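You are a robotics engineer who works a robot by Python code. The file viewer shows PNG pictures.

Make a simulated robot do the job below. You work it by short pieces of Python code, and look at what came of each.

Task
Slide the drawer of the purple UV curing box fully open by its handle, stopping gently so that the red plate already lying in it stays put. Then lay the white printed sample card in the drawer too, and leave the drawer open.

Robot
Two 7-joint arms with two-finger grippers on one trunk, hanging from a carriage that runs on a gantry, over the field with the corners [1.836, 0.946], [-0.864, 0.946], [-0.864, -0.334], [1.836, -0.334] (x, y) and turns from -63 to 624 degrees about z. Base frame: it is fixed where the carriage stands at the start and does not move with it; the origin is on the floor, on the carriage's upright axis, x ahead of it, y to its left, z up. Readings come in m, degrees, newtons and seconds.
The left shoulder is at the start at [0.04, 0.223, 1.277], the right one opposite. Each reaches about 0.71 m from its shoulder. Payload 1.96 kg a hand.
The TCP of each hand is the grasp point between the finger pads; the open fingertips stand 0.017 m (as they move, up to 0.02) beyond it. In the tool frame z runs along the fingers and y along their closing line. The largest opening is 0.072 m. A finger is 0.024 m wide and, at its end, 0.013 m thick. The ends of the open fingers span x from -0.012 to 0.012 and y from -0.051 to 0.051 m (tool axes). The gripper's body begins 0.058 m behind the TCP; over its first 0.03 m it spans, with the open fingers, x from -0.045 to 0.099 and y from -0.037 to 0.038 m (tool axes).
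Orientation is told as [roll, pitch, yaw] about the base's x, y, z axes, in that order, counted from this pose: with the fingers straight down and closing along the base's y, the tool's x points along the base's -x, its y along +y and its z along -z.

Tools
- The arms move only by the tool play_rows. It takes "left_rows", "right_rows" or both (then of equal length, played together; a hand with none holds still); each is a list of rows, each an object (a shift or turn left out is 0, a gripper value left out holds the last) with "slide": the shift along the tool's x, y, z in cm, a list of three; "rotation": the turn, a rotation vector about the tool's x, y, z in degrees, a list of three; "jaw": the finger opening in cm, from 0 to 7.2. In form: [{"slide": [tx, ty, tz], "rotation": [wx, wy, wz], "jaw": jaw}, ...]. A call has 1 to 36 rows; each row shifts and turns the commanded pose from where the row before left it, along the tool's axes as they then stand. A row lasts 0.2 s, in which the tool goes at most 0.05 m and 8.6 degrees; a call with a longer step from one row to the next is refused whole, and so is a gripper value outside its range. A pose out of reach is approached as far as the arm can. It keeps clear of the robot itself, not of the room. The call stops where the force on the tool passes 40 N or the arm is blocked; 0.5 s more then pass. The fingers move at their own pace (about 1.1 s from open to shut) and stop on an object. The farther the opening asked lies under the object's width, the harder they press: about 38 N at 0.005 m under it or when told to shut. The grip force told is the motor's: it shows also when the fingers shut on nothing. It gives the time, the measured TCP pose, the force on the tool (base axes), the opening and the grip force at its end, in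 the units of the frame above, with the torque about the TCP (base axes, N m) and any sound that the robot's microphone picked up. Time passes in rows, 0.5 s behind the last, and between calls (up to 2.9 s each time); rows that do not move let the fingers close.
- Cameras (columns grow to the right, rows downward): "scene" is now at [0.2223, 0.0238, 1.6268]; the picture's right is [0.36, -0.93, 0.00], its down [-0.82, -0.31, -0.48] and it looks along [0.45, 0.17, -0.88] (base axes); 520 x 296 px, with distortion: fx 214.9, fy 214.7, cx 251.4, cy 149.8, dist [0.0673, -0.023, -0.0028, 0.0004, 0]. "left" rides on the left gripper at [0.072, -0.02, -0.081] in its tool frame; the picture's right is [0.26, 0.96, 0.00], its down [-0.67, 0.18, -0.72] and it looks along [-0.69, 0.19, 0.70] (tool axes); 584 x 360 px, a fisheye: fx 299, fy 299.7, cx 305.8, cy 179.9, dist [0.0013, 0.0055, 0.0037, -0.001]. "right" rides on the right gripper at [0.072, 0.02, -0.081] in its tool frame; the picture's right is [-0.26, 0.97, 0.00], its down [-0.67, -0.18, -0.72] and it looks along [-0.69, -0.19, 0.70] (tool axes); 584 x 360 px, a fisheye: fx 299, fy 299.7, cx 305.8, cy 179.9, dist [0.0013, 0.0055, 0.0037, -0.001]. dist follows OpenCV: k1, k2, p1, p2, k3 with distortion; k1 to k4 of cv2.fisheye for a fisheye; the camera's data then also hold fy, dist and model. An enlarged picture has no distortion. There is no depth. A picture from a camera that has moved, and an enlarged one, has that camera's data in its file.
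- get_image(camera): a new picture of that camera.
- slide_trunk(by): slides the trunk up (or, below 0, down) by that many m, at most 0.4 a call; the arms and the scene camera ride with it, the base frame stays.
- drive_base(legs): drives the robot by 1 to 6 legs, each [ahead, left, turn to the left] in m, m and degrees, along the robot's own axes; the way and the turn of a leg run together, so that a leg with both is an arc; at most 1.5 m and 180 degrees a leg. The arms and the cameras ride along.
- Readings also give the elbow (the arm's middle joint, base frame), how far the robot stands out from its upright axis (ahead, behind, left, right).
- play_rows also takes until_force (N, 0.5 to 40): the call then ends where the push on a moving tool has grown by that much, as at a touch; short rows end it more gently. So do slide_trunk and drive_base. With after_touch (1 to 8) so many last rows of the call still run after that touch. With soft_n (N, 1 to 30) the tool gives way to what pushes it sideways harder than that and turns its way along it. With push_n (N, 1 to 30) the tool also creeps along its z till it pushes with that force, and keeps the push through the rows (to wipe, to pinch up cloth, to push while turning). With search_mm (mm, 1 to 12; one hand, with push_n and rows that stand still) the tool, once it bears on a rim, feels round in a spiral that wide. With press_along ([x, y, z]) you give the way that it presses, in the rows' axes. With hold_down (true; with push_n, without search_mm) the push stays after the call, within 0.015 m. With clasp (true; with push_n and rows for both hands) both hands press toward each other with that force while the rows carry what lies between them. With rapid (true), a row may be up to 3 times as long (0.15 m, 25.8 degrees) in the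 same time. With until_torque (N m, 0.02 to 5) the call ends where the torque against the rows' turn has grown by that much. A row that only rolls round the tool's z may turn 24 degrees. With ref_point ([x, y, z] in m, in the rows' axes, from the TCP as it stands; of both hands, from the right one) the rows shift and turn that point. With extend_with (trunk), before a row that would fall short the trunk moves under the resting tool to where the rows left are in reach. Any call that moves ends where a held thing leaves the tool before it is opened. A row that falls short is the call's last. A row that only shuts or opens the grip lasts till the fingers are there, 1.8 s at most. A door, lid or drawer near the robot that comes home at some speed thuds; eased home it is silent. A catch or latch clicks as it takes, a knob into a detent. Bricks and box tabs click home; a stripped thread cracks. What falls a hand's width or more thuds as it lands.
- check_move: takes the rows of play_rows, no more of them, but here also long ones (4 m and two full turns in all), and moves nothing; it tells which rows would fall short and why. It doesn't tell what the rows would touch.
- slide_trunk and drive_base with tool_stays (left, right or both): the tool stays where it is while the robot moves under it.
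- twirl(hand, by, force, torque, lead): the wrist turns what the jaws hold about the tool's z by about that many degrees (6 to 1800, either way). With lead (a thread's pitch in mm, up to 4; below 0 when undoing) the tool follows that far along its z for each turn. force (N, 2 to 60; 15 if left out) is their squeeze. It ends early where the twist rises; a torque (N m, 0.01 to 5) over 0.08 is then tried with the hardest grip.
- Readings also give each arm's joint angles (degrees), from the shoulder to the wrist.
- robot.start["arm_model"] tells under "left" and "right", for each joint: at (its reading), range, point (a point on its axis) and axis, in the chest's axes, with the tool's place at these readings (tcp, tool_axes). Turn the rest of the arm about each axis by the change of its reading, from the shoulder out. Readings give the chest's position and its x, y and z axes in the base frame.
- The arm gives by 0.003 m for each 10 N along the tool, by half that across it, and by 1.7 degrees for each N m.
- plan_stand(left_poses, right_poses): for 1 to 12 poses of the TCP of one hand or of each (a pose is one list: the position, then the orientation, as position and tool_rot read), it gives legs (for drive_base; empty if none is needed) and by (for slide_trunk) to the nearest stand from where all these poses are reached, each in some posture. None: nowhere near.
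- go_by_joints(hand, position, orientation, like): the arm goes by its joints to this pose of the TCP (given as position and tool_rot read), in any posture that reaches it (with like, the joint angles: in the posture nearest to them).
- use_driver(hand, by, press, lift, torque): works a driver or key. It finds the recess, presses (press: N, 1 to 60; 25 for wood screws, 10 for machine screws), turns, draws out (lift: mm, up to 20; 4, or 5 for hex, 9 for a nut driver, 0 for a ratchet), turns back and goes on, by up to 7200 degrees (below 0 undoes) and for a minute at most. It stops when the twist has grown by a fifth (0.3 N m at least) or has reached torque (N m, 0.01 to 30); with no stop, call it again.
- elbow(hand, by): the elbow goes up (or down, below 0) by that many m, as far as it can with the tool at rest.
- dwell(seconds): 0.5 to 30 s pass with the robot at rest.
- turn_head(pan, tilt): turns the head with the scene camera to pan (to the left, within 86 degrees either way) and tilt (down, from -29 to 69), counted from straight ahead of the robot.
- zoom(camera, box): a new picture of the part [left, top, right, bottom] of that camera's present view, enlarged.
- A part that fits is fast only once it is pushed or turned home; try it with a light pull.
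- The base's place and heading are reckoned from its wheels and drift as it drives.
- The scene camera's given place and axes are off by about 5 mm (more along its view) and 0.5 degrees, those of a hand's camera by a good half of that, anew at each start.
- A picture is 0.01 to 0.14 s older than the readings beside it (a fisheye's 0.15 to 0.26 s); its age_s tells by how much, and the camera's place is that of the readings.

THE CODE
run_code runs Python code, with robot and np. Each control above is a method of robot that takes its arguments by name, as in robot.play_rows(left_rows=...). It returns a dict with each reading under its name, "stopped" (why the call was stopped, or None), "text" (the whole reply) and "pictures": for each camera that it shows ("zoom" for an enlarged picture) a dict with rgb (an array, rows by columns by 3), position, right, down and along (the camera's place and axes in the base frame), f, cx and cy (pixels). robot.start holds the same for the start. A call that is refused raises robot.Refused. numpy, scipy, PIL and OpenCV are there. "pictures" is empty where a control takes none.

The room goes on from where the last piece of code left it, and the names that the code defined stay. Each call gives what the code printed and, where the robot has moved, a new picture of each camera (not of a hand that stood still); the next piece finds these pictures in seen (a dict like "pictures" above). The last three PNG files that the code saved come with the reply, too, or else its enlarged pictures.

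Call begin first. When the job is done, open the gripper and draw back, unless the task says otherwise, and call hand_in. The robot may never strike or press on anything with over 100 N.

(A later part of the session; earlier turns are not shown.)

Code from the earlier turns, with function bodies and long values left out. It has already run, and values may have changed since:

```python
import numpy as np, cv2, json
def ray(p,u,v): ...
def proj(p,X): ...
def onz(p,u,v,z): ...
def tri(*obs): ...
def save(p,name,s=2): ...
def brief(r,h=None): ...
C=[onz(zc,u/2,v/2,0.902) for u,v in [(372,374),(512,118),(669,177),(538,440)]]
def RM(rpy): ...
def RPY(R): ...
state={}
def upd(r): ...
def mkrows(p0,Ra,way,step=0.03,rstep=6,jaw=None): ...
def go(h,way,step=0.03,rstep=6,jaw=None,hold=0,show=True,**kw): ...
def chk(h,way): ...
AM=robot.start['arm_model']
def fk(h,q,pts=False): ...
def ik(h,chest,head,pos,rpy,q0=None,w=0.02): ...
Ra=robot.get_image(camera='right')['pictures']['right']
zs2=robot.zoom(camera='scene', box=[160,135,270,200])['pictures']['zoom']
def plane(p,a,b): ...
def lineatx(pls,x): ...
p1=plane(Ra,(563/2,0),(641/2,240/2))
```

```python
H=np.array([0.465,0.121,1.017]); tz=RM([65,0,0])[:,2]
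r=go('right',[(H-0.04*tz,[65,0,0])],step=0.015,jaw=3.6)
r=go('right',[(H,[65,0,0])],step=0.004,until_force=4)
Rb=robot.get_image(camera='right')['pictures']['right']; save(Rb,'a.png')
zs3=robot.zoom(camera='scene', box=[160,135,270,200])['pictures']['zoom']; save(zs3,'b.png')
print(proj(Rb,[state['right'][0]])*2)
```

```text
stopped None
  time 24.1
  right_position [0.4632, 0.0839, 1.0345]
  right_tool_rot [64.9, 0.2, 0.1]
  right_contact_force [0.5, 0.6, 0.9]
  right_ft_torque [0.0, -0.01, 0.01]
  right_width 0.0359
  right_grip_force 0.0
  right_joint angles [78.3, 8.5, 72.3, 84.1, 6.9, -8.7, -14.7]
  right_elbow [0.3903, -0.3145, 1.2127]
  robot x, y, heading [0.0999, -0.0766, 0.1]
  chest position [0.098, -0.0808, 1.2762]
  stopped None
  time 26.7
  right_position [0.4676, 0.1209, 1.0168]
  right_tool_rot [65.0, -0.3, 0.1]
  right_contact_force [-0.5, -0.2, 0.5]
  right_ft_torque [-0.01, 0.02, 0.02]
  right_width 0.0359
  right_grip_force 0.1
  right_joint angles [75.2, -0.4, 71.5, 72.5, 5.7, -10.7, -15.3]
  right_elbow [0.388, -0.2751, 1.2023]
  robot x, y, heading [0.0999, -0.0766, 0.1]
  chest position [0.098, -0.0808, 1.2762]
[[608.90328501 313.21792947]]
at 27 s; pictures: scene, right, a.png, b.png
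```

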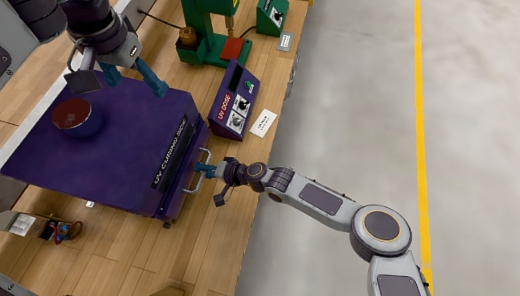

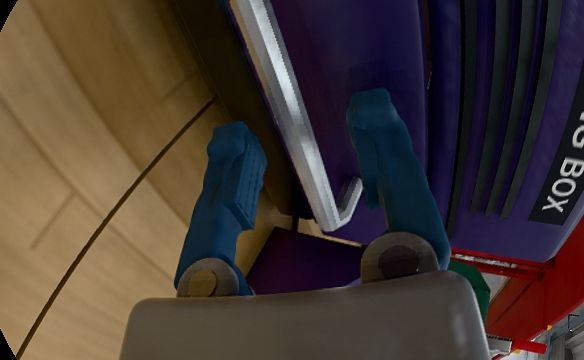

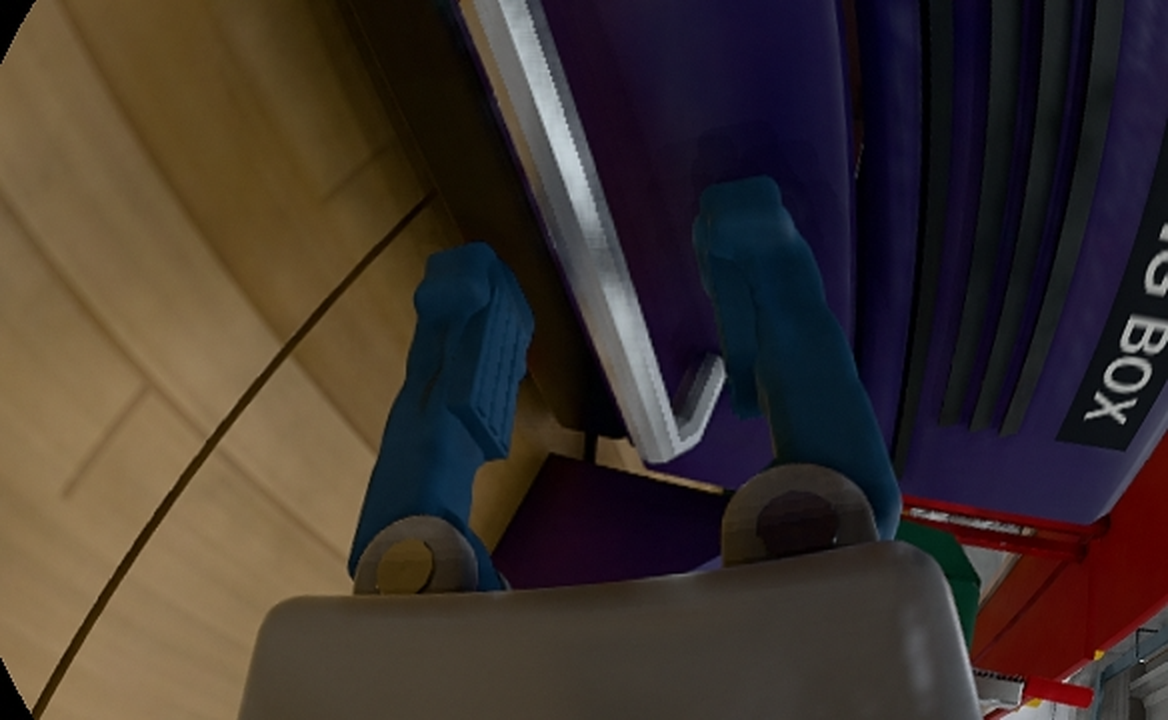

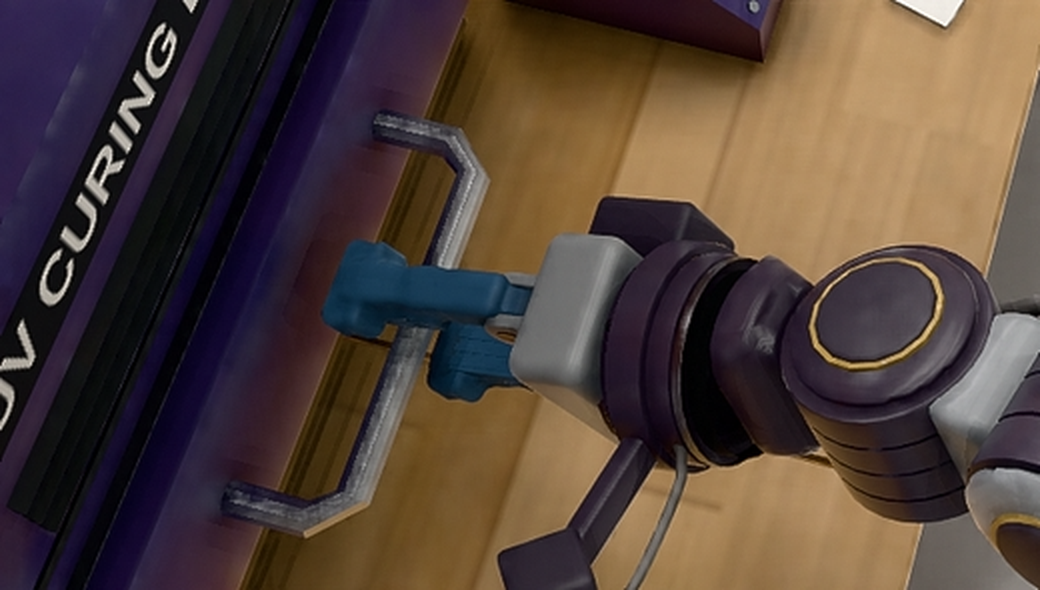

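```python
r=upd(robot.play_rows(right_rows=[{'jaw':2.0},{'jaw':1.4},{'jaw':1.0},{'jaw':0.0},{},{},{},{}])); print(r['text'])
```

```text
time: 29.3
left_position: [0.5163, 0.2091, 1.3188]
left_tool_rot: [0.0, 0.0, 0.1]
left_contact_force: [0.1, -0.2, -0.3]
left_mean force: [-0.06, 0.14, 0.18]
left_ft_torque: [-0.01, 0.01, -0.04]
left_width: 0.0717
left_grip_force: 0.0
left_joint angles: [161.4, 3.2, -9.3, 81.4, 0.0, -79.8, -9.8]
left_elbow: [0.2461, 0.1593, 1.5134]
right_position: [0.4683, 0.1196, 1.0172]
right_tool_rot: [64.8, 0.0, -0.1]
right_contact_force: [1.7, -1.7, 0.6]
right_mean force: [0.59, -0.65, -0.28]
right_ft_torque: [0.01, 0.1, -0.04]
right_width: 0.0122
right_grip_force: 37.9
right_joint angles: [75.1, -0.5, 71.4, 72.3, 5.9, -10.7, -15.1]
right_elbow: [0.388, -0.2754, 1.199]
right joints allow a turn about the tool's z of: [240.0, -200.0]
trunk travel left (down, up): [-0.6, 0.24]
robot x, y, heading: [0.0999, -0.0766, 0.1]
stands out: [0.464, 0.094, 0.34, 0.281]
chest position: [0.098, -0.0812, 1.2762]
chest axes: [[1.0, 0.0017, 0.0], [-0.0017, 1.0, -0.0004], [0.0, 0.0004, 1.0]]
head pan, tilt: [15.1, 66.1]
at 29 s; pictures: scene, right
```

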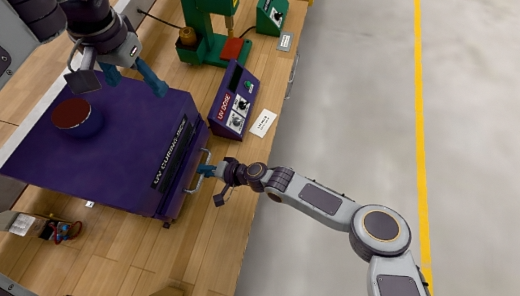

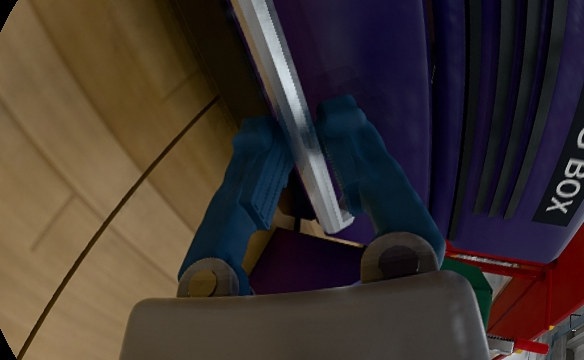

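```python
def pull(d,step,uf,**kw):
    p,R=state['right']; n=int(round(d/step)); v=(R.T@np.array([0,-step*100,0])).tolist()
    rows=[{'slide':v} for i in range(n)]+[{},{},{}]
    r=upd(robot.play_rows(right_rows=rows,until_force=uf,**kw)); brief(r,'right'); return r
r=pull(0.03,0.0015,15); print(r['text'][:300])
```

```text
stopped None
  time 34.1
  right_position [0.4687, 0.0911, 1.0153]
  right_tool_rot [64.8, -0.1, -0.1]
  right_contact_force [4.6, 3.1, -3.0]
  right_ft_torque [-0.04, 0.09, -0.06]
  right_width 0.0122
  right_grip_force 37.9
  right_joint angles [76.2, 5.8, 70.4, 79.1, 4.8, -10.1, -15.7]
  right_elbow [0.3909, -0.3026, 1.2062]
  robot x, y, heading [0.0999, -0.0766, 0.1]
  chest position [0.0982, -0.0807, 1.2762]
  left_mean force [-0.1, -0.12, 0.05]
  right_mean force [3.55, 3.1, -3.39]
time: 34.1
left_position: [0.5161, 0.2087, 1.3203]
left_tool_rot: [0.0, 0.0, 0.1]
left_contact_force: [-0.3, -1.3, -0.2]
left_mean force: [-0.1, -0.12, 0.05]
left_ft_torque: [0.02, 0.02, -0.03]
left_width: 0.0717
left_grip_force: 0.0
left_joint angles: [161.4, 3.2, -9.3, 81.4, 0.0, -79.8, -9.8]
left
at 34 s; pictures: scene, right
```

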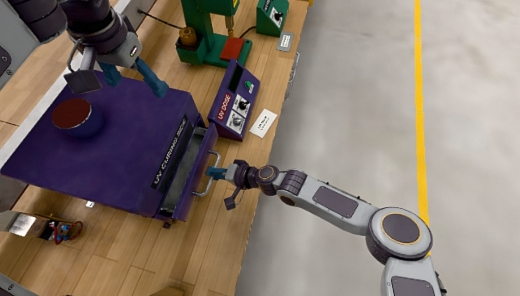

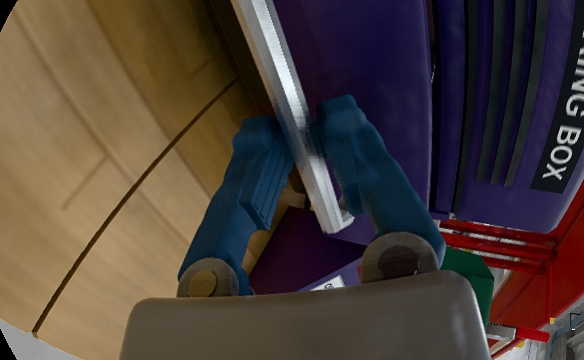

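```python
r=pull(0.06,0.002,8)
zd1=robot.zoom(camera='scene', box=[140,110,300,230])['pictures']['zoom']; save(zd1,'a.png')
```

```text
stopped None
  time 40.9
  right_position [0.4689, 0.0305, 1.016]
  right_tool_rot [64.9, -0.1, -0.2]
  right_contact_force [3.0, 2.9, 0.5]
  right_ft_torque [-0.11, 0.12, -0.17]
  right_width 0.0122
  right_grip_force 38.4
  right_joint angles [77.3, 18.2, 69.8, 89.8, 4.6, -11.1, -19.1]
  right_elbow [0.3858, -0.3578, 1.2124]
  robot x, y, heading [0.0999, -0.0766, 0.1]
  chest position [0.099, -0.0793, 1.275]
  left_mean force [-0.09, -0.32, 0.28]
  right_mean force [2.9, 2.88, -0.04]
at 41 s; pictures: scene, right, a.png
```

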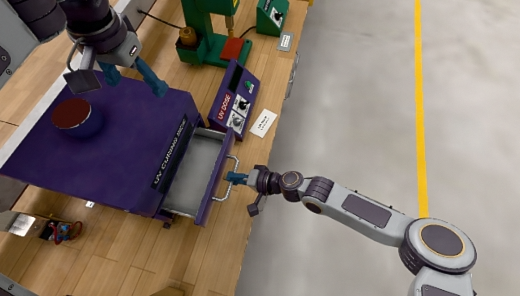

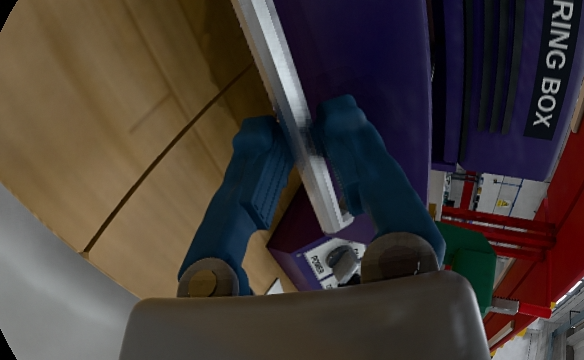

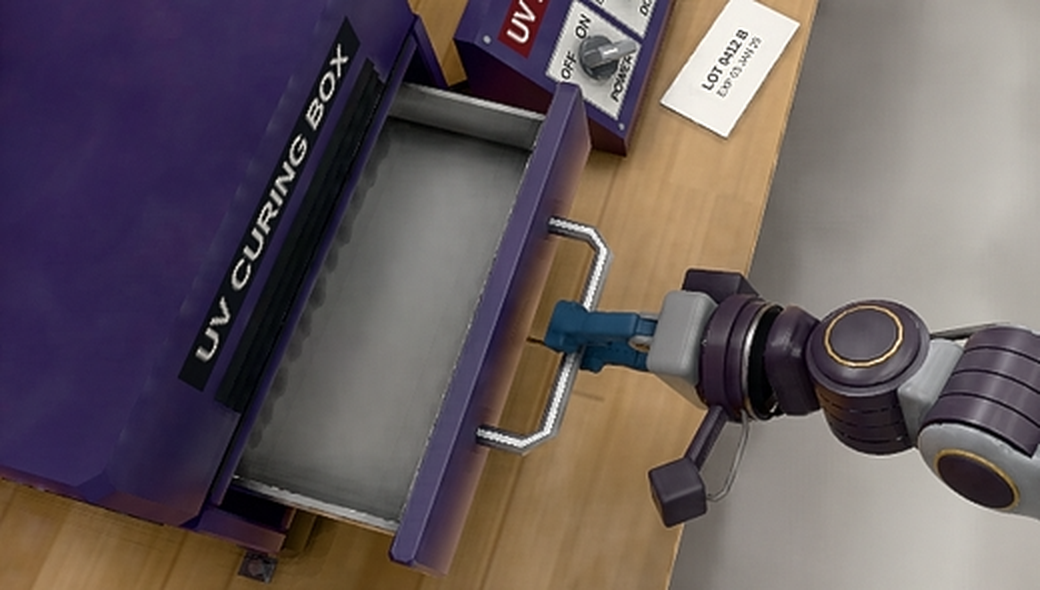

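```python
r=pull(0.06,0.002,6)
zd2=robot.zoom(camera='scene', box=[140,110,300,230])['pictures']['zoom']; save(zd2,'a.png')
```

```text
stopped None
  time 47.7
  right_position [0.4681, -0.0276, 1.0159]
  right_tool_rot [64.9, -0.1, -0.1]
  right_contact_force [4.4, 3.1, -0.8]
  right_ft_torque [-0.02, 0.12, -0.04]
  right_width 0.0122
  right_grip_force 37.7
  right_joint angles [79.5, 29.0, 66.8, 96.7, 3.3, -14.9, -21.7]
  right_elbow [0.3704, -0.4071, 1.2191]
  robot x, y, heading [0.0999, -0.0766, 0.1]
  chest position [0.0989, -0.0793, 1.275]
  left_mean force [0.39, 0.08, -0.05]
  right_mean force [3.7, 2.56, -1.19]
at 48 s; pictures: scene, right, a.png
```

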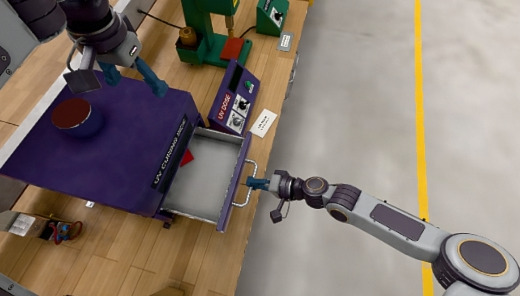

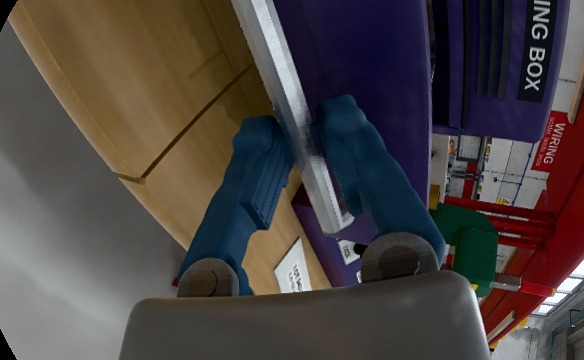

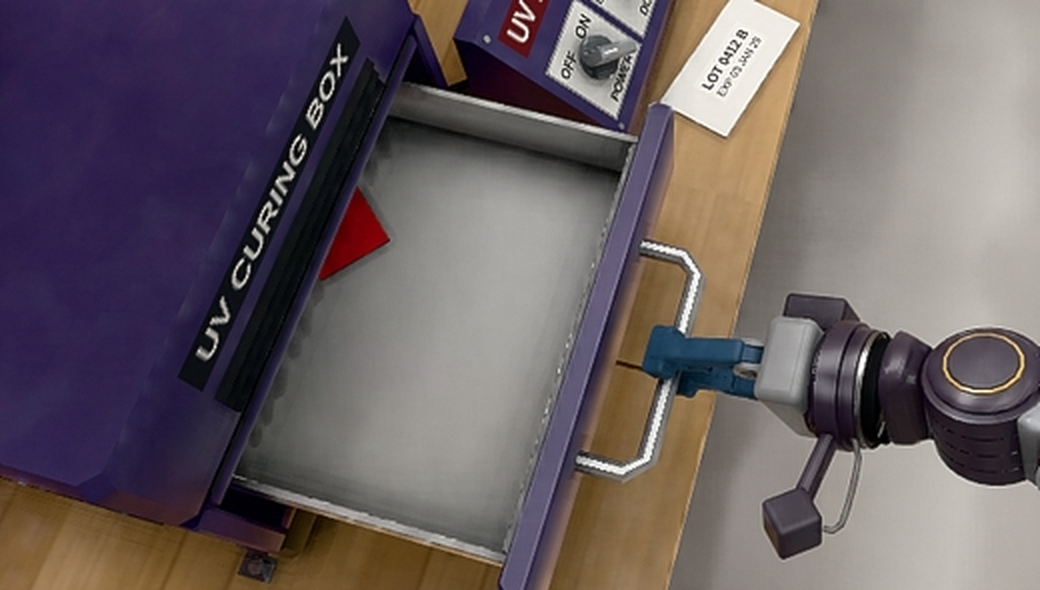

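```python
r=pull(0.06,0.002,5)
zd3=robot.zoom(camera='scene', box=[140,110,300,260])['pictures']['zoom']; save(zd3,'a.png')
```

```text
stopped stopped in row 30 (right hand): the force on the tool changed by as much as was asked; the commanded pose now lies on the row's line, as far along as the tool got
  time 54.2
  right_position [0.467, -0.0841, 1.0143]
  right_tool_rot [64.9, -0.1, -0.1]
  right_contact_force [2.8, -2.8, -1.2]
  right_ft_torque [-0.01, 0.02, 0.03]
  right_width 0.0122
  right_grip_force 37.9
  right_joint angles [81.8, 38.5, 63.5, 100.7, 2.6, -20.2, -24.6]
  right_elbow [0.3517, -0.4456, 1.2294]
  robot x, y, heading [0.0999, -0.0766, 0.1]
  chest position [0.0976, -0.081, 1.2756]
at 54 s; pictures: scene, right, a.png
```

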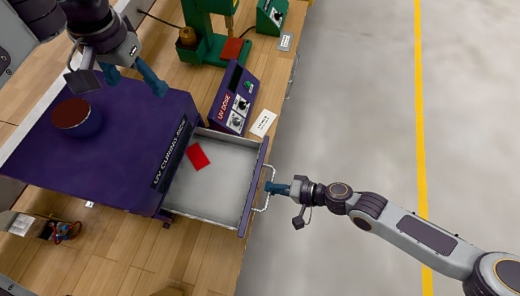

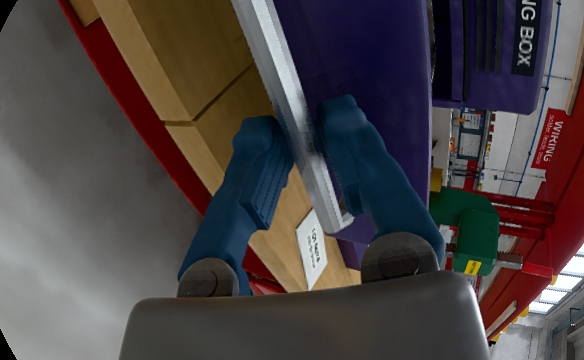

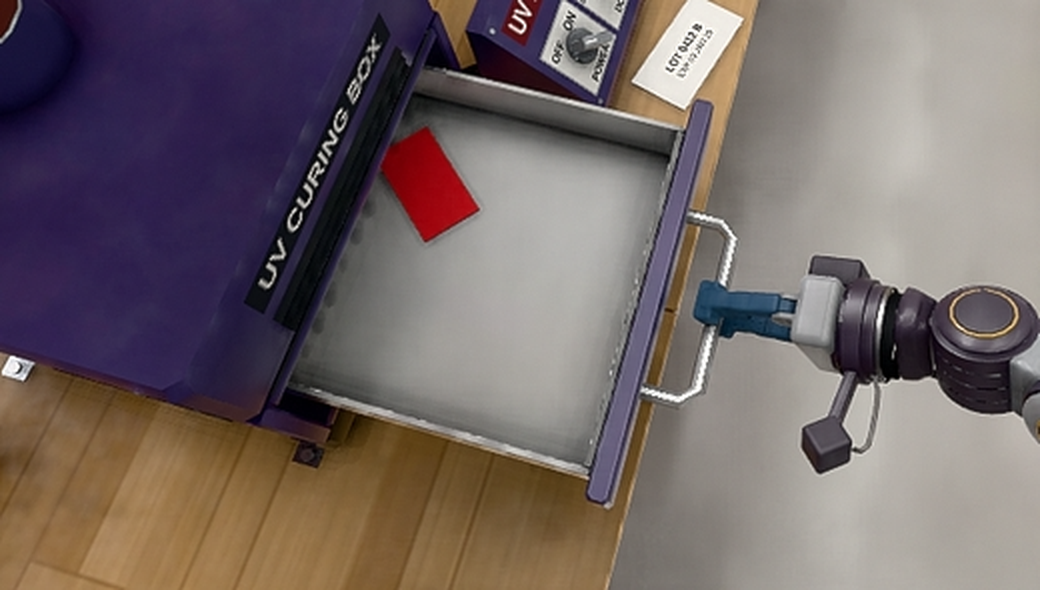

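```python
for i in range(4):
    p,R=state['right']; v=(R.T@np.array([0,-0.05,0])).tolist()
    r=upd(robot.play_rows(right_rows=[{'slide':v}]*4+[{},{},{}],until_force=14))
    print(r['stopped'],r['right_position'],r.get('right_mean force'),r['right_contact_force'],r['right_width'])
    f=r.get('right_mean force',r['right_contact_force'])
    if r['stopped'] or f[1]>9: break
```

```text
None [0.4691, -0.0852, 1.017] [1.99, 2.97, -0.07] [1.8, 3.0, -0.7] 0.0122
None [0.4687, -0.0868, 1.0147] [2.35, 3.33, 0.39] [0.3, 4.0, -0.3] 0.0122
None [0.4686, -0.0891, 1.0159] [2.71, 2.53, 0.13] [2.4, 3.2, 0.1] 0.0122
None [0.468, -0.0904, 1.0164] [1.8, 3.12, -0.07] [1.7, 3.6, -0.2] 0.0122
at 61 s; pictures: scene, right
```

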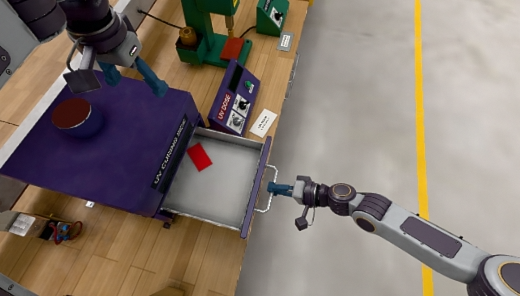

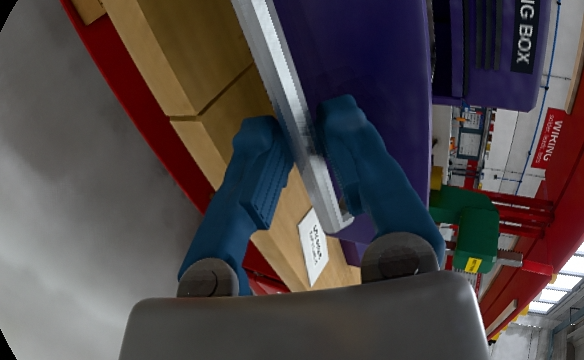

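```python
r=pull(0.048,0.0015,9)
```

```text
stopped stopped in row 20 (right hand): the force on the tool changed by as much as was asked; the commanded pose now lies on the row's line, as far along as the tool got
  time 65.0
  right_position [0.4688, -0.112, 1.0155]
  right_tool_rot [64.9, -0.1, -0.1]
  right_contact_force [1.4, 5.4, -0.3]
  right_ft_torque [-0.09, 0.04, -0.03]
  right_width 0.0122
  right_grip_force 38.0
  right_joint angles [83.3, 43.2, 61.5, 101.8, 2.4, -23.8, -26.2]
  right_elbow [0.3405, -0.467, 1.2384]
  robot x, y, heading [0.0999, -0.0767, 0.1]
  chest position [0.0986, -0.079, 1.2747]
at 65 s; pictures: scene, right
```

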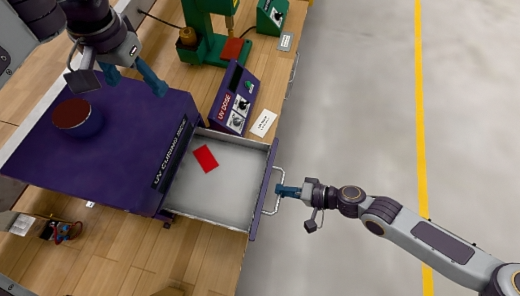

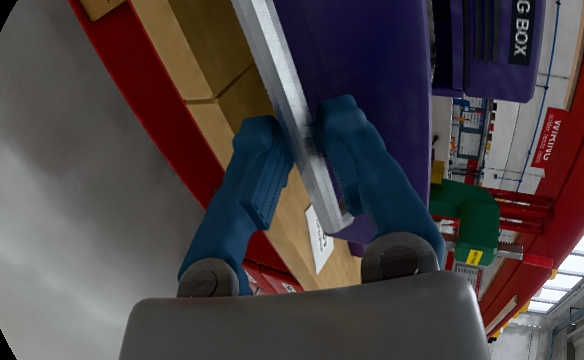

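```python
for i in range(5):
    p,R=state['right']; v=(R.T@np.array([0,-0.05,0])).tolist()
    r=upd(robot.play_rows(right_rows=[{'slide':v}]*3+[{},{},{}],until_force=14))
    print(r['stopped'],r['right_position'],r.get('right_mean force'),r['right_contact_force'],r['right_width'])
    f=r.get('right_mean force',r['right_contact_force'])
    if r['stopped'] or f[1]>11: break
zd4=robot.zoom(camera='scene', box=[140,110,300,260])['pictures']['zoom']; save(zd4,'a.png')
```

```text
None [0.4688, -0.112, 1.0156] [2.16, 5.81, 0.22] [2.4, 5.9, 0.1] 0.0122
None [0.4688, -0.112, 1.0155] [1.85, 7.93, -0.07] [1.7, 7.0, -0.2] 0.0122
None [0.4688, -0.112, 1.0155] [3.68, 14.13, -2.53] [4.1, 14.3, -3.0] 0.0122
at 69 s; pictures: scene, a.png
```

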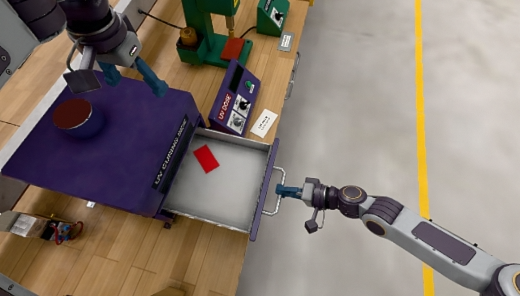

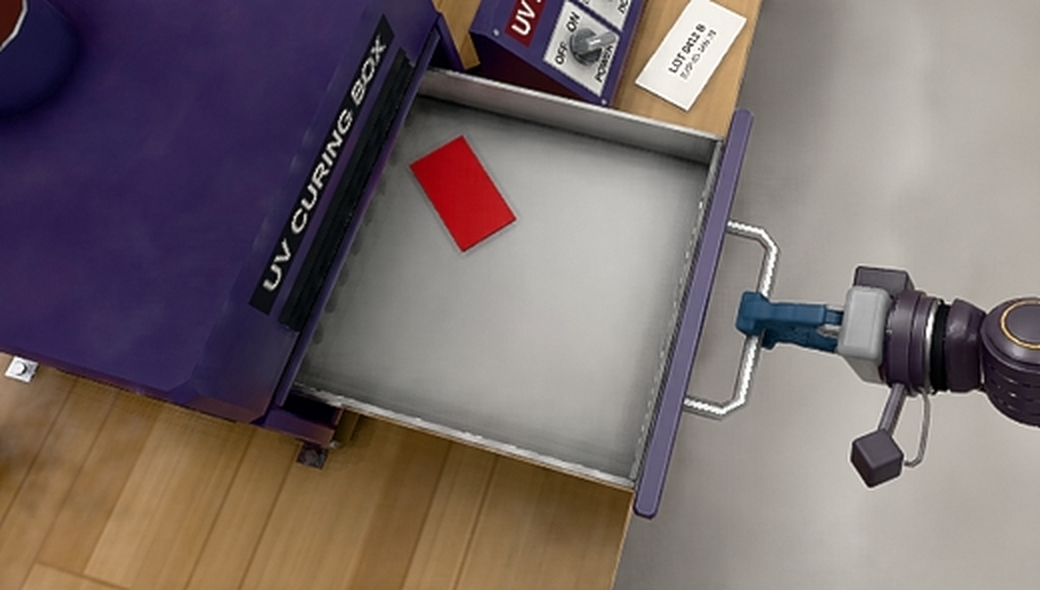

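```python
a=onz(zd2,388/2,240/2,0.985); b=onz(zd4,516/2,219/2,0.985); print('plate corner moved',b-a,'drawer moved',-0.112+0.0276)
p,R=state['right']; v=(R.T@np.array([0,0.05,0])).tolist()
r=upd(robot.play_rows(right_rows=[{'slide':v}]*5+[{},{},{}])); print(r['right_position'],r.get('right_mean force'))
r=upd(robot.play_rows(right_rows=[{'jaw':1.2},{'jaw':2.0},{'jaw':3.0},{'jaw':3.6},{},{}])); brief(r,'right')
```

```text
plate corner moved [ 1.70756303e-04 -8.36284537e-02 -1.11022302e-16] drawer moved -0.0844
[0.4688, -0.112, 1.0156] [4.36, 10.06, -2.8]
  stopped None
  time 73.3
  right_position [0.469, -0.112, 1.0154]
  right_tool_rot [64.9, -0.1, -0.1]
  right_contact_force [0.4, -0.4, 0.3]
  right_ft_torque [0.0, -0.01, -0.03]
  right_width 0.0361
  right_grip_force 0.1
  right_joint angles [83.3, 43.0, 61.3, 101.6, 2.1, -23.8, -26.1]
  right_elbow [0.3448, -0.462, 1.2353]
  robot x, y, heading [0.0999, -0.0766, 0.1]
  chest position [0.0979, -0.0802, 1.2748]
  left_mean force [-0.04, 0.21, 0.07]
  right_mean force [0.0, 0.16, -0.05]
at 73 s; pictures: scene, right
```

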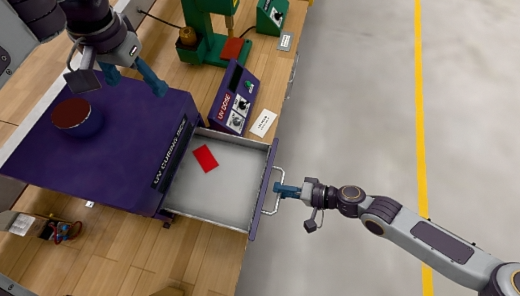

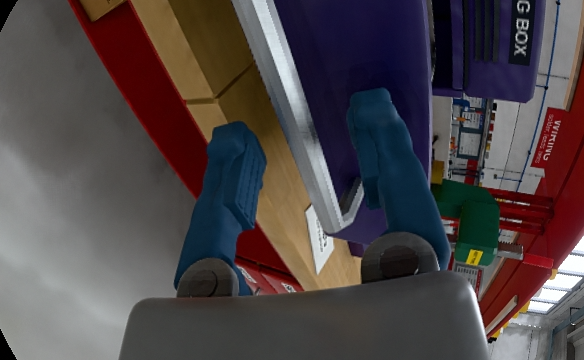

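```python
p,R=state['right']
r=go('right',[(p-0.055*R[:,2],None)],step=0.01)
chk('right',[([0.5,-0.18,1.17],[25,0,0]),([0.55,-0.15,1.2],[0,0,0])])
r=go('right',[([0.5,-0.18,1.17],[25,0,0]),([0.55,-0.15,1.2],[0,0,0])],step=0.02,rstep=5,jaw=7.2)
```

```text
stopped None
  time 75.0
  right_position [0.4659, -0.1672, 1.0399]
  right_tool_rot [64.9, -0.2, -0.1]
  right_contact_force [-0.4, 0.6, -0.3]
  right_ft_torque [-0.01, -0.02, -0.02]
  right_width 0.0361
  right_grip_force 0.0
  right_joint angles [90.0, 53.3, 58.6, 105.9, 5.2, -30.6, -27.4]
  right_elbow [0.3145, -0.4967, 1.2624]
  robot x, y, heading [0.0999, -0.0766, 0.1]
  chest position [0.0979, -0.0802, 1.2748]
every row is in reach
  stopped None
  time 78.1
  right_position [0.5527, -0.1474, 1.2004]
  right_tool_rot [0.0, 0.3, -0.2]
  right_contact_force [0.7, -0.7, -0.1]
  right_ft_torque [-0.01, -0.03, 0.01]
  right_width 0.072
  right_grip_force 0.1
  right_joint angles [133.4, -6.5, 42.1, 65.3, 59.9, -60.4, -20.7]
  right_elbow [0.3398, -0.2521, 1.4342]
  robot x, y, heading [0.0999, -0.0766, 0.1]
  chest position [0.097, -0.0811, 1.275]
at 78 s; pictures: scene, right
```

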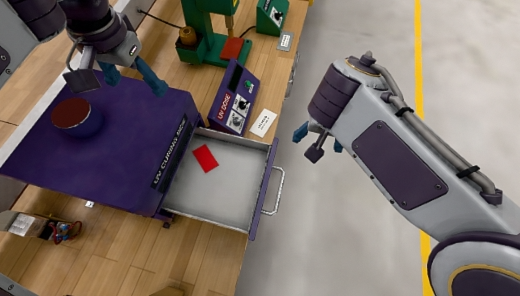

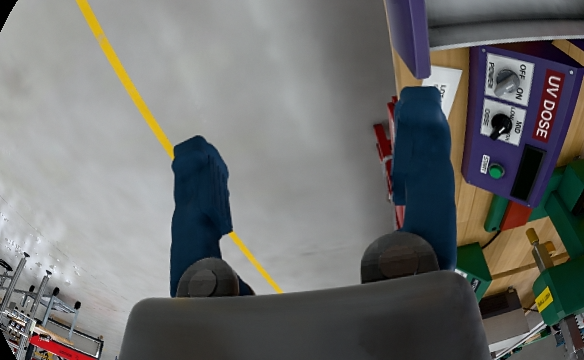

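```python
zr5=robot.zoom(camera='right', box=[410,30,570,190])['pictures']['zoom']
zs5=robot.zoom(camera='scene', box=[205,80,300,140])['pictures']['zoom']; save(zs5,'b.png'); save(zr5,'a.png',1)
```

```text
at 78 s; pictures: b.png, a.png
```

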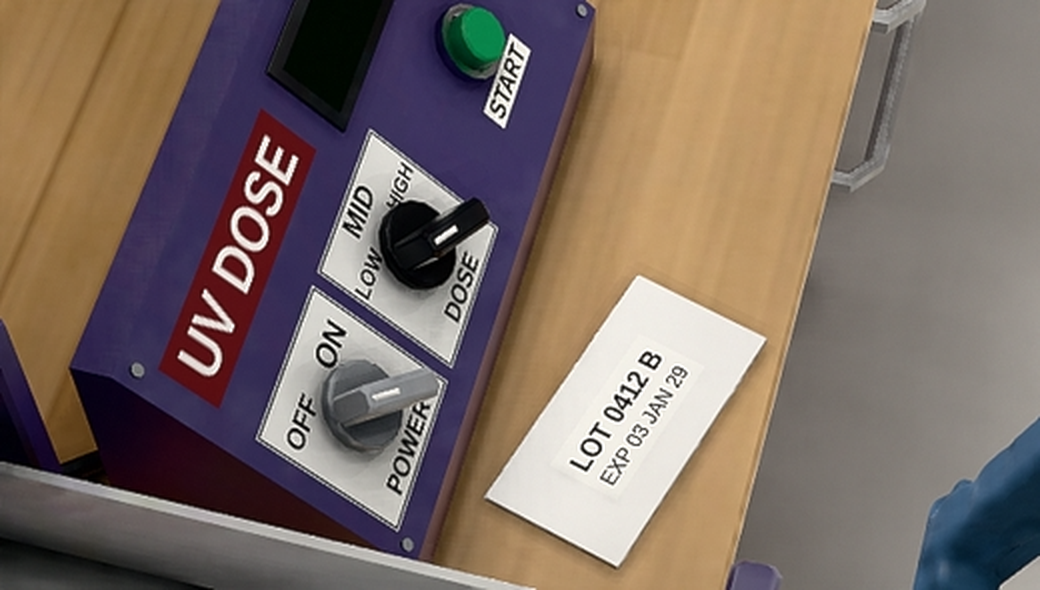

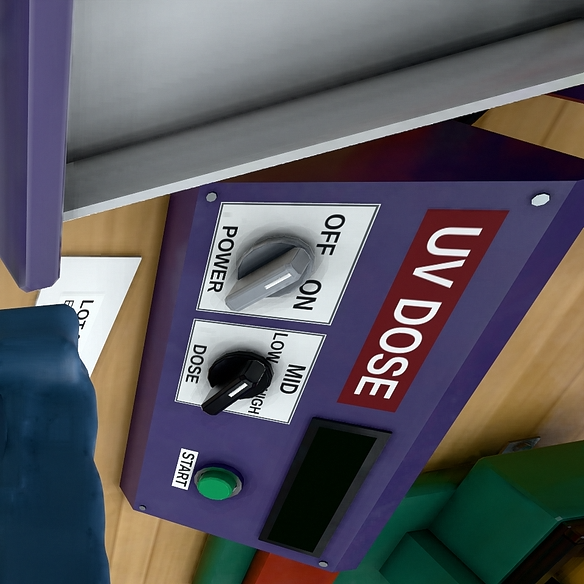

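```python
print('power tip',tri((zr5,230,302),(zs5,437/2,384/2)))
print('power mark',tri((zr5,278,282),(zs5,386/2,394/2)))
print('dose tip',tri((zr5,206,408),(zs5,484/2,210/2)))
print('start',tri((zr5,215,484),(zs5,480/2,38/2)))
print('screw low',tri((zr5,211,197),(zs5,407/2,544/2)))
print('screw low2',tri((zr5,142,508),(zs5,582/2,10/2)))
print('screw hi',tri((zr5,540,200),(zs5,137/2,370/2)))
print('card corner',tri((zr5,141,257),(zs5,486/2,497/2)))
print('front panel corner',tri((zr5,42,288),(zs5,755/2,566/2)))
for ch,hd,h,yaw in [([0.3,-0.334,1.277],0,'left',-16),([0.35,-0.334,1.277],0,'left',-16),([0.35,-0.334,1.277],0,'left',164),([0.55,-0.334,1.277],90,'right',164),([0.55,-0.334,1.277],70,'right',164),([0.5,-0.334,1.277],60,'right',-16),([0.5,-0.334,1.277],60,'right',164)]:
    print(ch,hd,h,yaw)
    q0=np.array(AM[h]['at']); q0[6]=0
    for pos in ([0.748,0.004,1.12],[0.748,0.004,0.917],[0.45,0.0,1.12],[0.45,0.0,1.0]):
        q,e,el,mg=ik(h,np.array(ch),hd,pos,[0,0,yaw],q0); q0=q; print('   ',q,e,el,mg)
```

```text
power tip (array([0.6892, 0.0645, 0.9831]), [0.0033, 0.0033])
power mark (array([0.6745, 0.0775, 0.9952]), [0.0025, 0.0025])
dose tip (array([0.7669, 0.0698, 0.9793]), [0.0035, 0.0035])
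start (array([0.846 , 0.0936, 0.9756]), [0.0033, 0.0033])
screw low (array([0.6452, 0.0634, 0.946 ]), [0.0028, 0.0028])
screw low2 (array([0.9013, 0.0662, 0.94  ]), [0.0024, 0.0024])
screw hi (array([0.6454, 0.1519, 1.0233]), [0.0028, 0.0028])
card corner (array([0.6878, 0.0466, 0.9141]), [0.0028, 0.0028])
front panel corner (array([ 0.609 , -0.0585,  1.0606]), [0.0022, 0.0022])
[0.3, -0.334, 1.277] 0 left -16
    [138.   9. -14.  87.  -4. -50. -29.] 0.0 [ 0.53 -0.06  1.45] 32.0
    [104.  14.  -7.  73.  -4. -31. -29.] 0.0 [ 0.59 -0.05  1.31] 37.0
    [ 109.  -14. -101.  144.  -84.  -32.  -59.] 4.43 [ 0.58 -0.15  1.37] 0.0
    [ 87. -11. -77. 144. -84.   9. -58.] 2.22 [ 0.6  -0.14  1.26] 0.0
[0.35, -0.334, 1.277] 0 left -16
    [146.   7. -19. 103.  -7. -42. -31.] 0.0 [ 0.56 -0.07  1.47] 24.0
    [110.  13. -11.  89.  -6. -20. -30.] 0.0 [ 0.64 -0.05  1.34] 36.0
    [ 109.    1. -106.  144.  -84.  -36.  -75.] 6.73 [ 0.63 -0.08  1.37] 0.0
    [ 85.   5. -73. 144. -84.   9. -75.] 4.21 [ 0.65 -0.06  1.25] 0.0
[0.35, -0.334, 1.277] 0 left 164
    [144.  35.  18.  99.  50. -36. 123.] 0.0 [0.54 0.03 1.44] 26.0
    [105.  38.  26.  86.  36. -15. 123.] 0.0 [0.6  0.04 1.31] 48.0
    [ 109.    1. -106.  144.  -84.  -36.  105.] 6.73 [ 0.63 -0.08  1.37] 0.0
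    [ 85.   5. -73. 144. -84.   9. 105.] 4.21 [ 0.65 -0.06  1.25] 0.0
[0.55, -0.334, 1.277] 90 right 164
    [141.  33.  44. 122.  56. -27. -84.] 0.0 [ 0.9  -0.13  1.44] 22.0
    [105.  25.  35. 108.  40.   0. -88.] 0.0 [ 0.87 -0.05  1.32] 36.0
    [125. -23.  66.  74.  60. -42. -64.] 0.0 [ 0.65 -0.1   1.4 ] 0.0
    [ 89. -23.  81.  58.  82.  -4. -83.] 0.08 [ 0.65 -0.06  1.27] 0.0
[0.55, -0.334, 1.277] 70 right 164
    [133.   5.  48.  99.  47. -37. -92.] 0.0 [ 0.85 -0.18  1.44] 28.0
    [ 98.   1.  43.  84.  44. -12. -99.] 0.0 [ 0.85 -0.12  1.29] 24.0
    [119. -23.  81.  78.  61. -27. -74.] 5.91 [ 0.72 -0.14  1.38] 0.0
    [ 81. -23.  89.  69.  75.   9. -94.] 6.34 [ 0.73 -0.12  1.24] 0.0
[0.5, -0.334, 1.277] 60 right -16
    [125.   0.  54.  83.  59. -39.  68.] 0.0 [ 0.81 -0.21  1.41] 23.0
    [ 92.  -4.  49.  67.  52. -17.  63.] 0.0 [ 0.81 -0.17  1.27] 19.0
    [120. -23.  82.  81.  60. -27.  99.] 5.98 [ 0.7  -0.17  1.39] 0.0
    [ 81. -23.  89.  71.  76.  10.  78.] 6.45 [ 0.72 -0.15  1.24] 0.0
[0.5, -0.334, 1.277] 60 right 164
    [ 130.   -3.   45.   86.   45.  -43. -104.] 0.0 [ 0.79 -0.21  1.43] 20.0
    [  95.   -6.   44.   69.   47.  -19. -113.] 0.0 [ 0.8  -0.16  1.28] 17.0
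    [120. -23.  82.  81.  60. -27. -81.] 5.97 [ 0.7  -0.17  1.39] 0.0
    [  81.  -23.   89.   71.   76.   10. -102.] 6.45 [ 0.72 -0.15  1.24] 0.0
at 78 s; pictures: none, as the robot has not moved
```

```python
r=upd(robot.drive_base(legs=[[0,-0.25,0],[0.22,0,0]])); brief(r)
r=upd(robot.turn_head(pan=35,tilt=62))
```

```text
stopped None
  time 81.4
  left_position [0.7331, -0.0438, 1.3199]
  left_tool_rot [0.0, 0.0, -0.2]
  left_contact_force [0.2, -0.4, -0.1]
  left_ft_torque [0.0, 0.01, 0.01]
  left_width 0.0717
  left_grip_force 0.0
  left_joint angles [161.4, 3.2, -9.3, 81.1, 0.0, -80.1, -9.8]
  left_elbow [0.4639, -0.0901, 1.5089]
  right_position [0.7662, -0.4022, 1.2015]
  right_tool_rot [0.0, 0.3, -0.4]
  right_contact_force [0.2, 0.2, -0.4]
  right_ft_torque [0.02, 0.02, 0.0]
  right_width 0.072
  right_grip_force 0.1
  right_joint angles [133.5, -6.4, 42.3, 65.6, 60.0, -60.3, -20.6]
  right_elbow [0.553, -0.5075, 1.438]
  robot x, y, heading [0.3145, -0.3278, -0.2]
  chest position [0.3139, -0.3306, 1.2747]
at 83 s; pictures: scene, right, left
```

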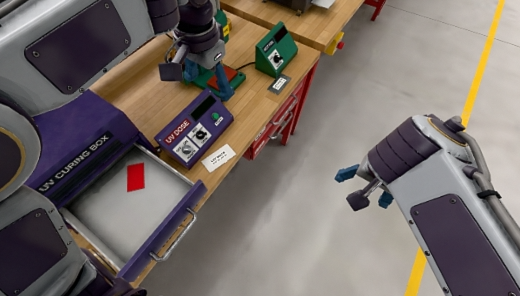

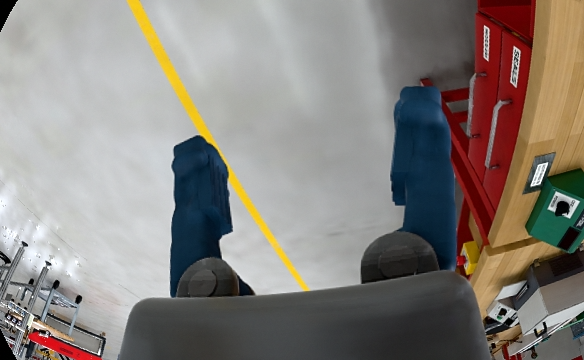

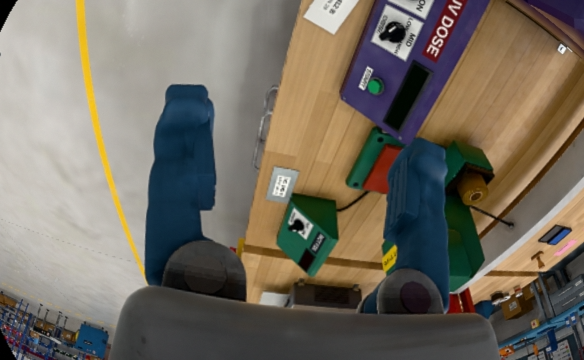

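```python
chk('left',[([0.735,0.0,1.12],[0,0,-16]),([0.748,0.004,0.917],None)])
r=go('left',[([0.72,0.0,1.10],[0,0,-16])],step=0.025,hold=2)
La=robot.get_image(camera='left')['pictures']['left']
uv=proj(La,C); print(uv)
u,v=uv.mean(0); 
za=robot.zoom(camera='left',box=[int(u-80),max(0,int(v-80)),int(u+80),max(0,int(v-80))+160])['pictures']['zoom']
```

```text
every row is in reach
  stopped None
  time 85.1
  left_position [0.7197, 0.0003, 1.1039]
  left_tool_rot [0.3, 0.0, -15.8]
  left_contact_force [-0.4, 0.3, 0.0]
  left_ft_torque [0.01, -0.02, -0.01]
  left_width 0.0717
  left_grip_force 0.1
  left_joint angles [143.0, 6.9, -17.2, 101.7, -6.4, -40.7, -29.3]
  left_elbow [0.5331, -0.07, 1.4618]
  robot x, y, heading [0.3116, -0.3312, -0.4]
  chest position [0.3144, -0.3306, 1.2747]
  left_mean force [0.67, 0.48, -0.6]
  right_mean force [0.1, -0.01, -0.03]
[[358.42486046  -4.29147017]
 [321.13568876  98.98845446]
 [268.20522379  86.99093805]
 [295.79874696 -21.61702028]]
at 85 s; pictures: scene, left, 086_zoom.png
```

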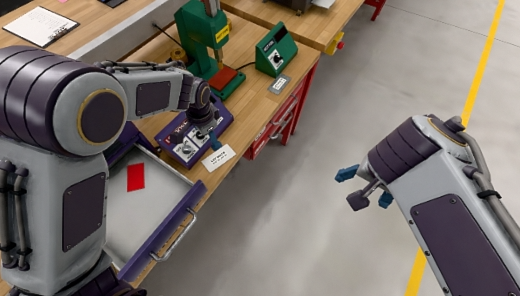

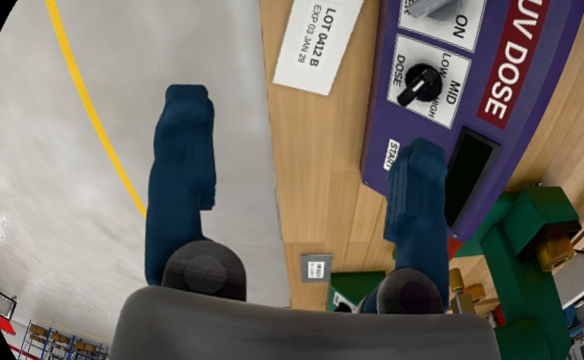

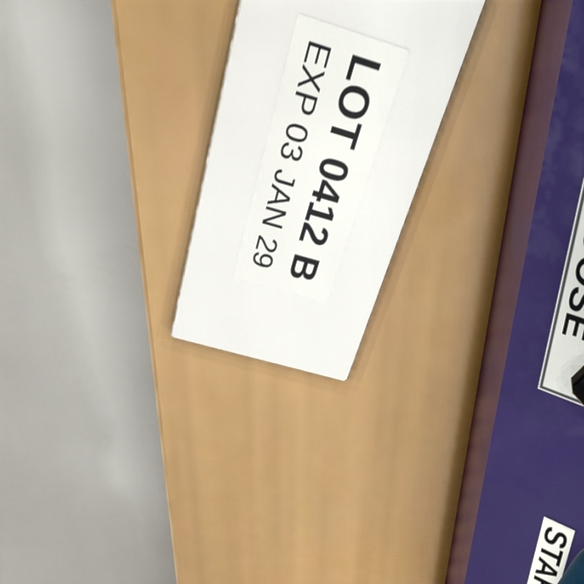

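```python
for z in (0.90,0.905,0.91): print(z,onz(za,172,336,z).round(4),onz(za,347,380,z).round(4),onz(za,239,0,z).round(4),onz(za,485,0,z).round(4))
r=go('left',[([0.742,0.005,1.06],[0,0,-16]),([0.742,0.005,1.01],[0,0,-16])],step=0.012,hold=2,until_force=5)
Lb=robot.get_image(camera='left')['pictures']['left']; save(Lb,'a.png')
zb=robot.zoom(camera='left',box=[220,0,420,200])['pictures']['zoom']; save(zb,'b.png',1)
```

```text
0.9 [ 0.7923 -0.0346  0.9   ] [0.8092 0.0239 0.9   ] [ 0.7003 -0.0087  0.9   ] [0.7011 0.0548 0.9   ]
0.905 [ 0.7898 -0.034   0.905 ] [0.8064 0.0235 0.905 ] [ 0.6993 -0.0085  0.905 ] [0.7001 0.0539 0.905 ]
0.91 [ 0.7872 -0.0334  0.91  ] [0.8035 0.0231 0.91  ] [ 0.6984 -0.0084  0.91  ] [0.6992 0.0529 0.91  ]
  stopped None
  time 89.7
  left_position [0.7428, 0.0037, 1.005]
  left_tool_rot [-0.2, -0.3, -16.4]
  left_contact_force [-0.4, 0.2, -0.5]
  left_ft_torque [-0.04, 0.0, -0.02]
  left_width 0.0717
  left_grip_force 0.1
  left_joint angles [123.7, 10.6, -13.7, 90.7, -6.9, -32.1, -28.7]
  left_elbow [0.5834, -0.0547, 1.3929]
  robot x, y, heading [0.3116, -0.3312, -0.4]
  chest position [0.3144, -0.3306, 1.2747]
  left_mean force [0.46, -0.75, -0.45]
  right_mean force [-0.25, 0.08, 0.25]
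at 90 s; pictures: scene, left, a.png, b.png
```

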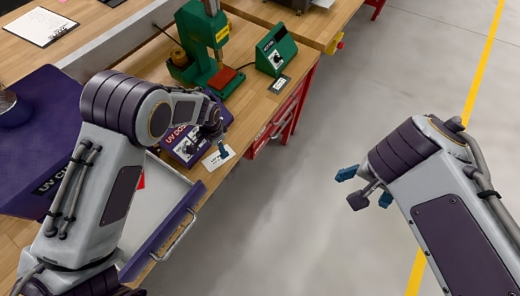

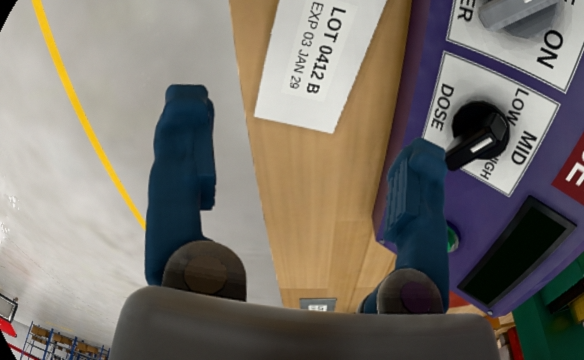

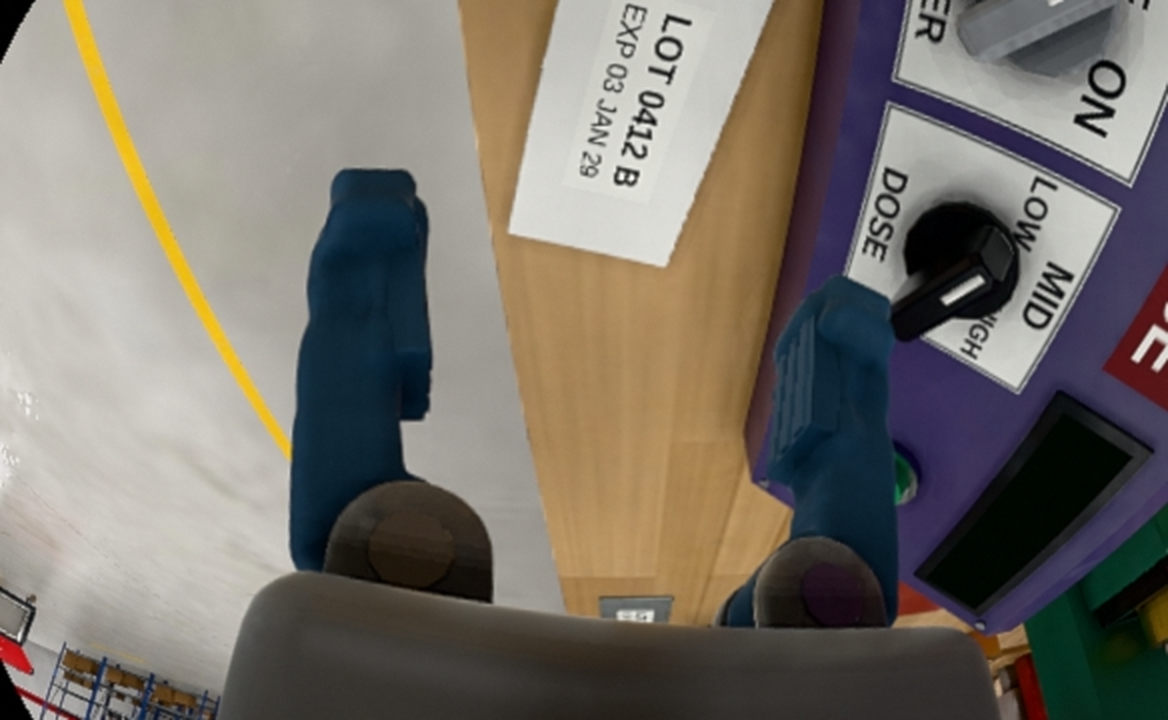

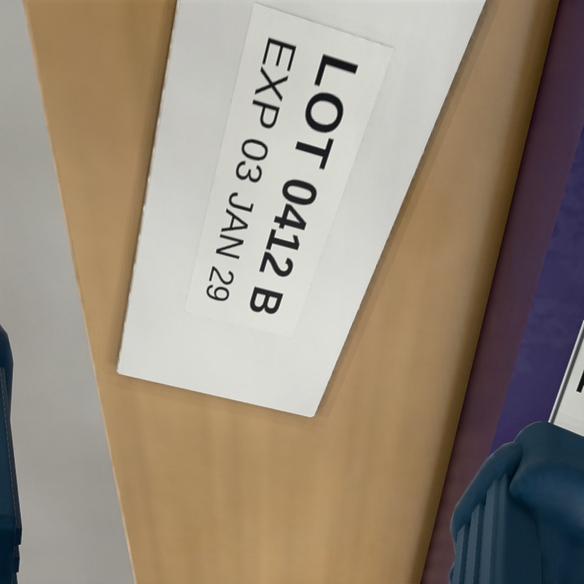

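```python
print(tri((za,172,336),(zb,118,372)),tri((za,347,380),(zb,314,416)))
print('label',tri((za,299,14),(zb,255,4)),tri((za,409,49),(zb,394,48)))
print('dose tip',tri((La,402,102),(Lb,449,164)))
p,R=state['left']
for z in (0.90,0.905,0.91):
    P=[onz(zb,u,v,z) for u,v in [(118,372),(314,416),(175,0),(485,0)]]
    print(z,[x.round(4).tolist() for x in P]); print('  tool',[(R.T@(x-p)).round(4).tolist() for x in P])
    print('  ang',np.degrees(np.arctan2(*(P[0]-P[2])[[1,0]])),np.degrees(np.arctan2(*(P[1]-P[3])[[1,0]])),np.linalg.norm(P[0]-P[1]))
# where the finger pads show vs. where they should
for s in (-1,1):
    print(proj(Lb,[p+R@np.array([x,s*0.036,0.017]) for x in (-0.012,0.012)])*2)
```

```text
(array([ 0.7935, -0.0354,  0.8972]), [0.0005, 0.0005]) (array([0.8113, 0.0245, 0.8964]), [0.0002, 0.0002])
label (array([0.6928, 0.0063, 0.9504]), [0.0009, 0.0009]) (array([0.7041, 0.0325, 0.9288]), [0.001, 0.001])
dose tip (array([0.7669, 0.0781, 0.9806]), [0.0008, 0.0008])
0.9 [[0.7913, -0.0351, 0.9], [0.8086, 0.0243, 0.9], [0.7002, -0.0098, 0.9], [0.7014, 0.055, 0.9]]
  tool [[-0.0569, -0.0232, 0.1054], [-0.0567, 0.0387, 0.1052], [0.0376, -0.0246, 0.1049], [0.0548, 0.0379, 0.1046]]
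  ang -15.517951051038333 -15.974813094229352 0.06188836558270172
0.905 [[0.788, -0.034, 0.905], [0.8048, 0.0239, 0.905], [0.6993, -0.0094, 0.905], [0.7005, 0.0537, 0.905]]
  tool [[-0.0535, -0.023, 0.1004], [-0.0532, 0.0372, 0.1002], [0.0386, -0.0244, 0.0999], [0.0552, 0.0364, 0.0996]]
  ang -15.517951051038349 -15.974813094229356 0.06022737885208707
0.91 [[0.7847, -0.0328, 0.91], [0.801, 0.0234, 0.91], [0.6984, -0.0089, 0.91], [0.6996, 0.0524, 0.91]]
  tool [[-0.05, -0.0229, 0.0953], [-0.0498, 0.0357, 0.0951], [0.0395, -0.0243, 0.0949], [0.0557, 0.0349, 0.0946]]
  ang -15.517951051038349 -15.97481309422936 0.058566392121472396
[[430.18157275 280.95992573]
 [439.6561492  185.50247399]]
[[741.73420703 344.02992256]
 [786.54900666 265.16821279]]
at 90 s; pictures: none, as the robot has not moved
```

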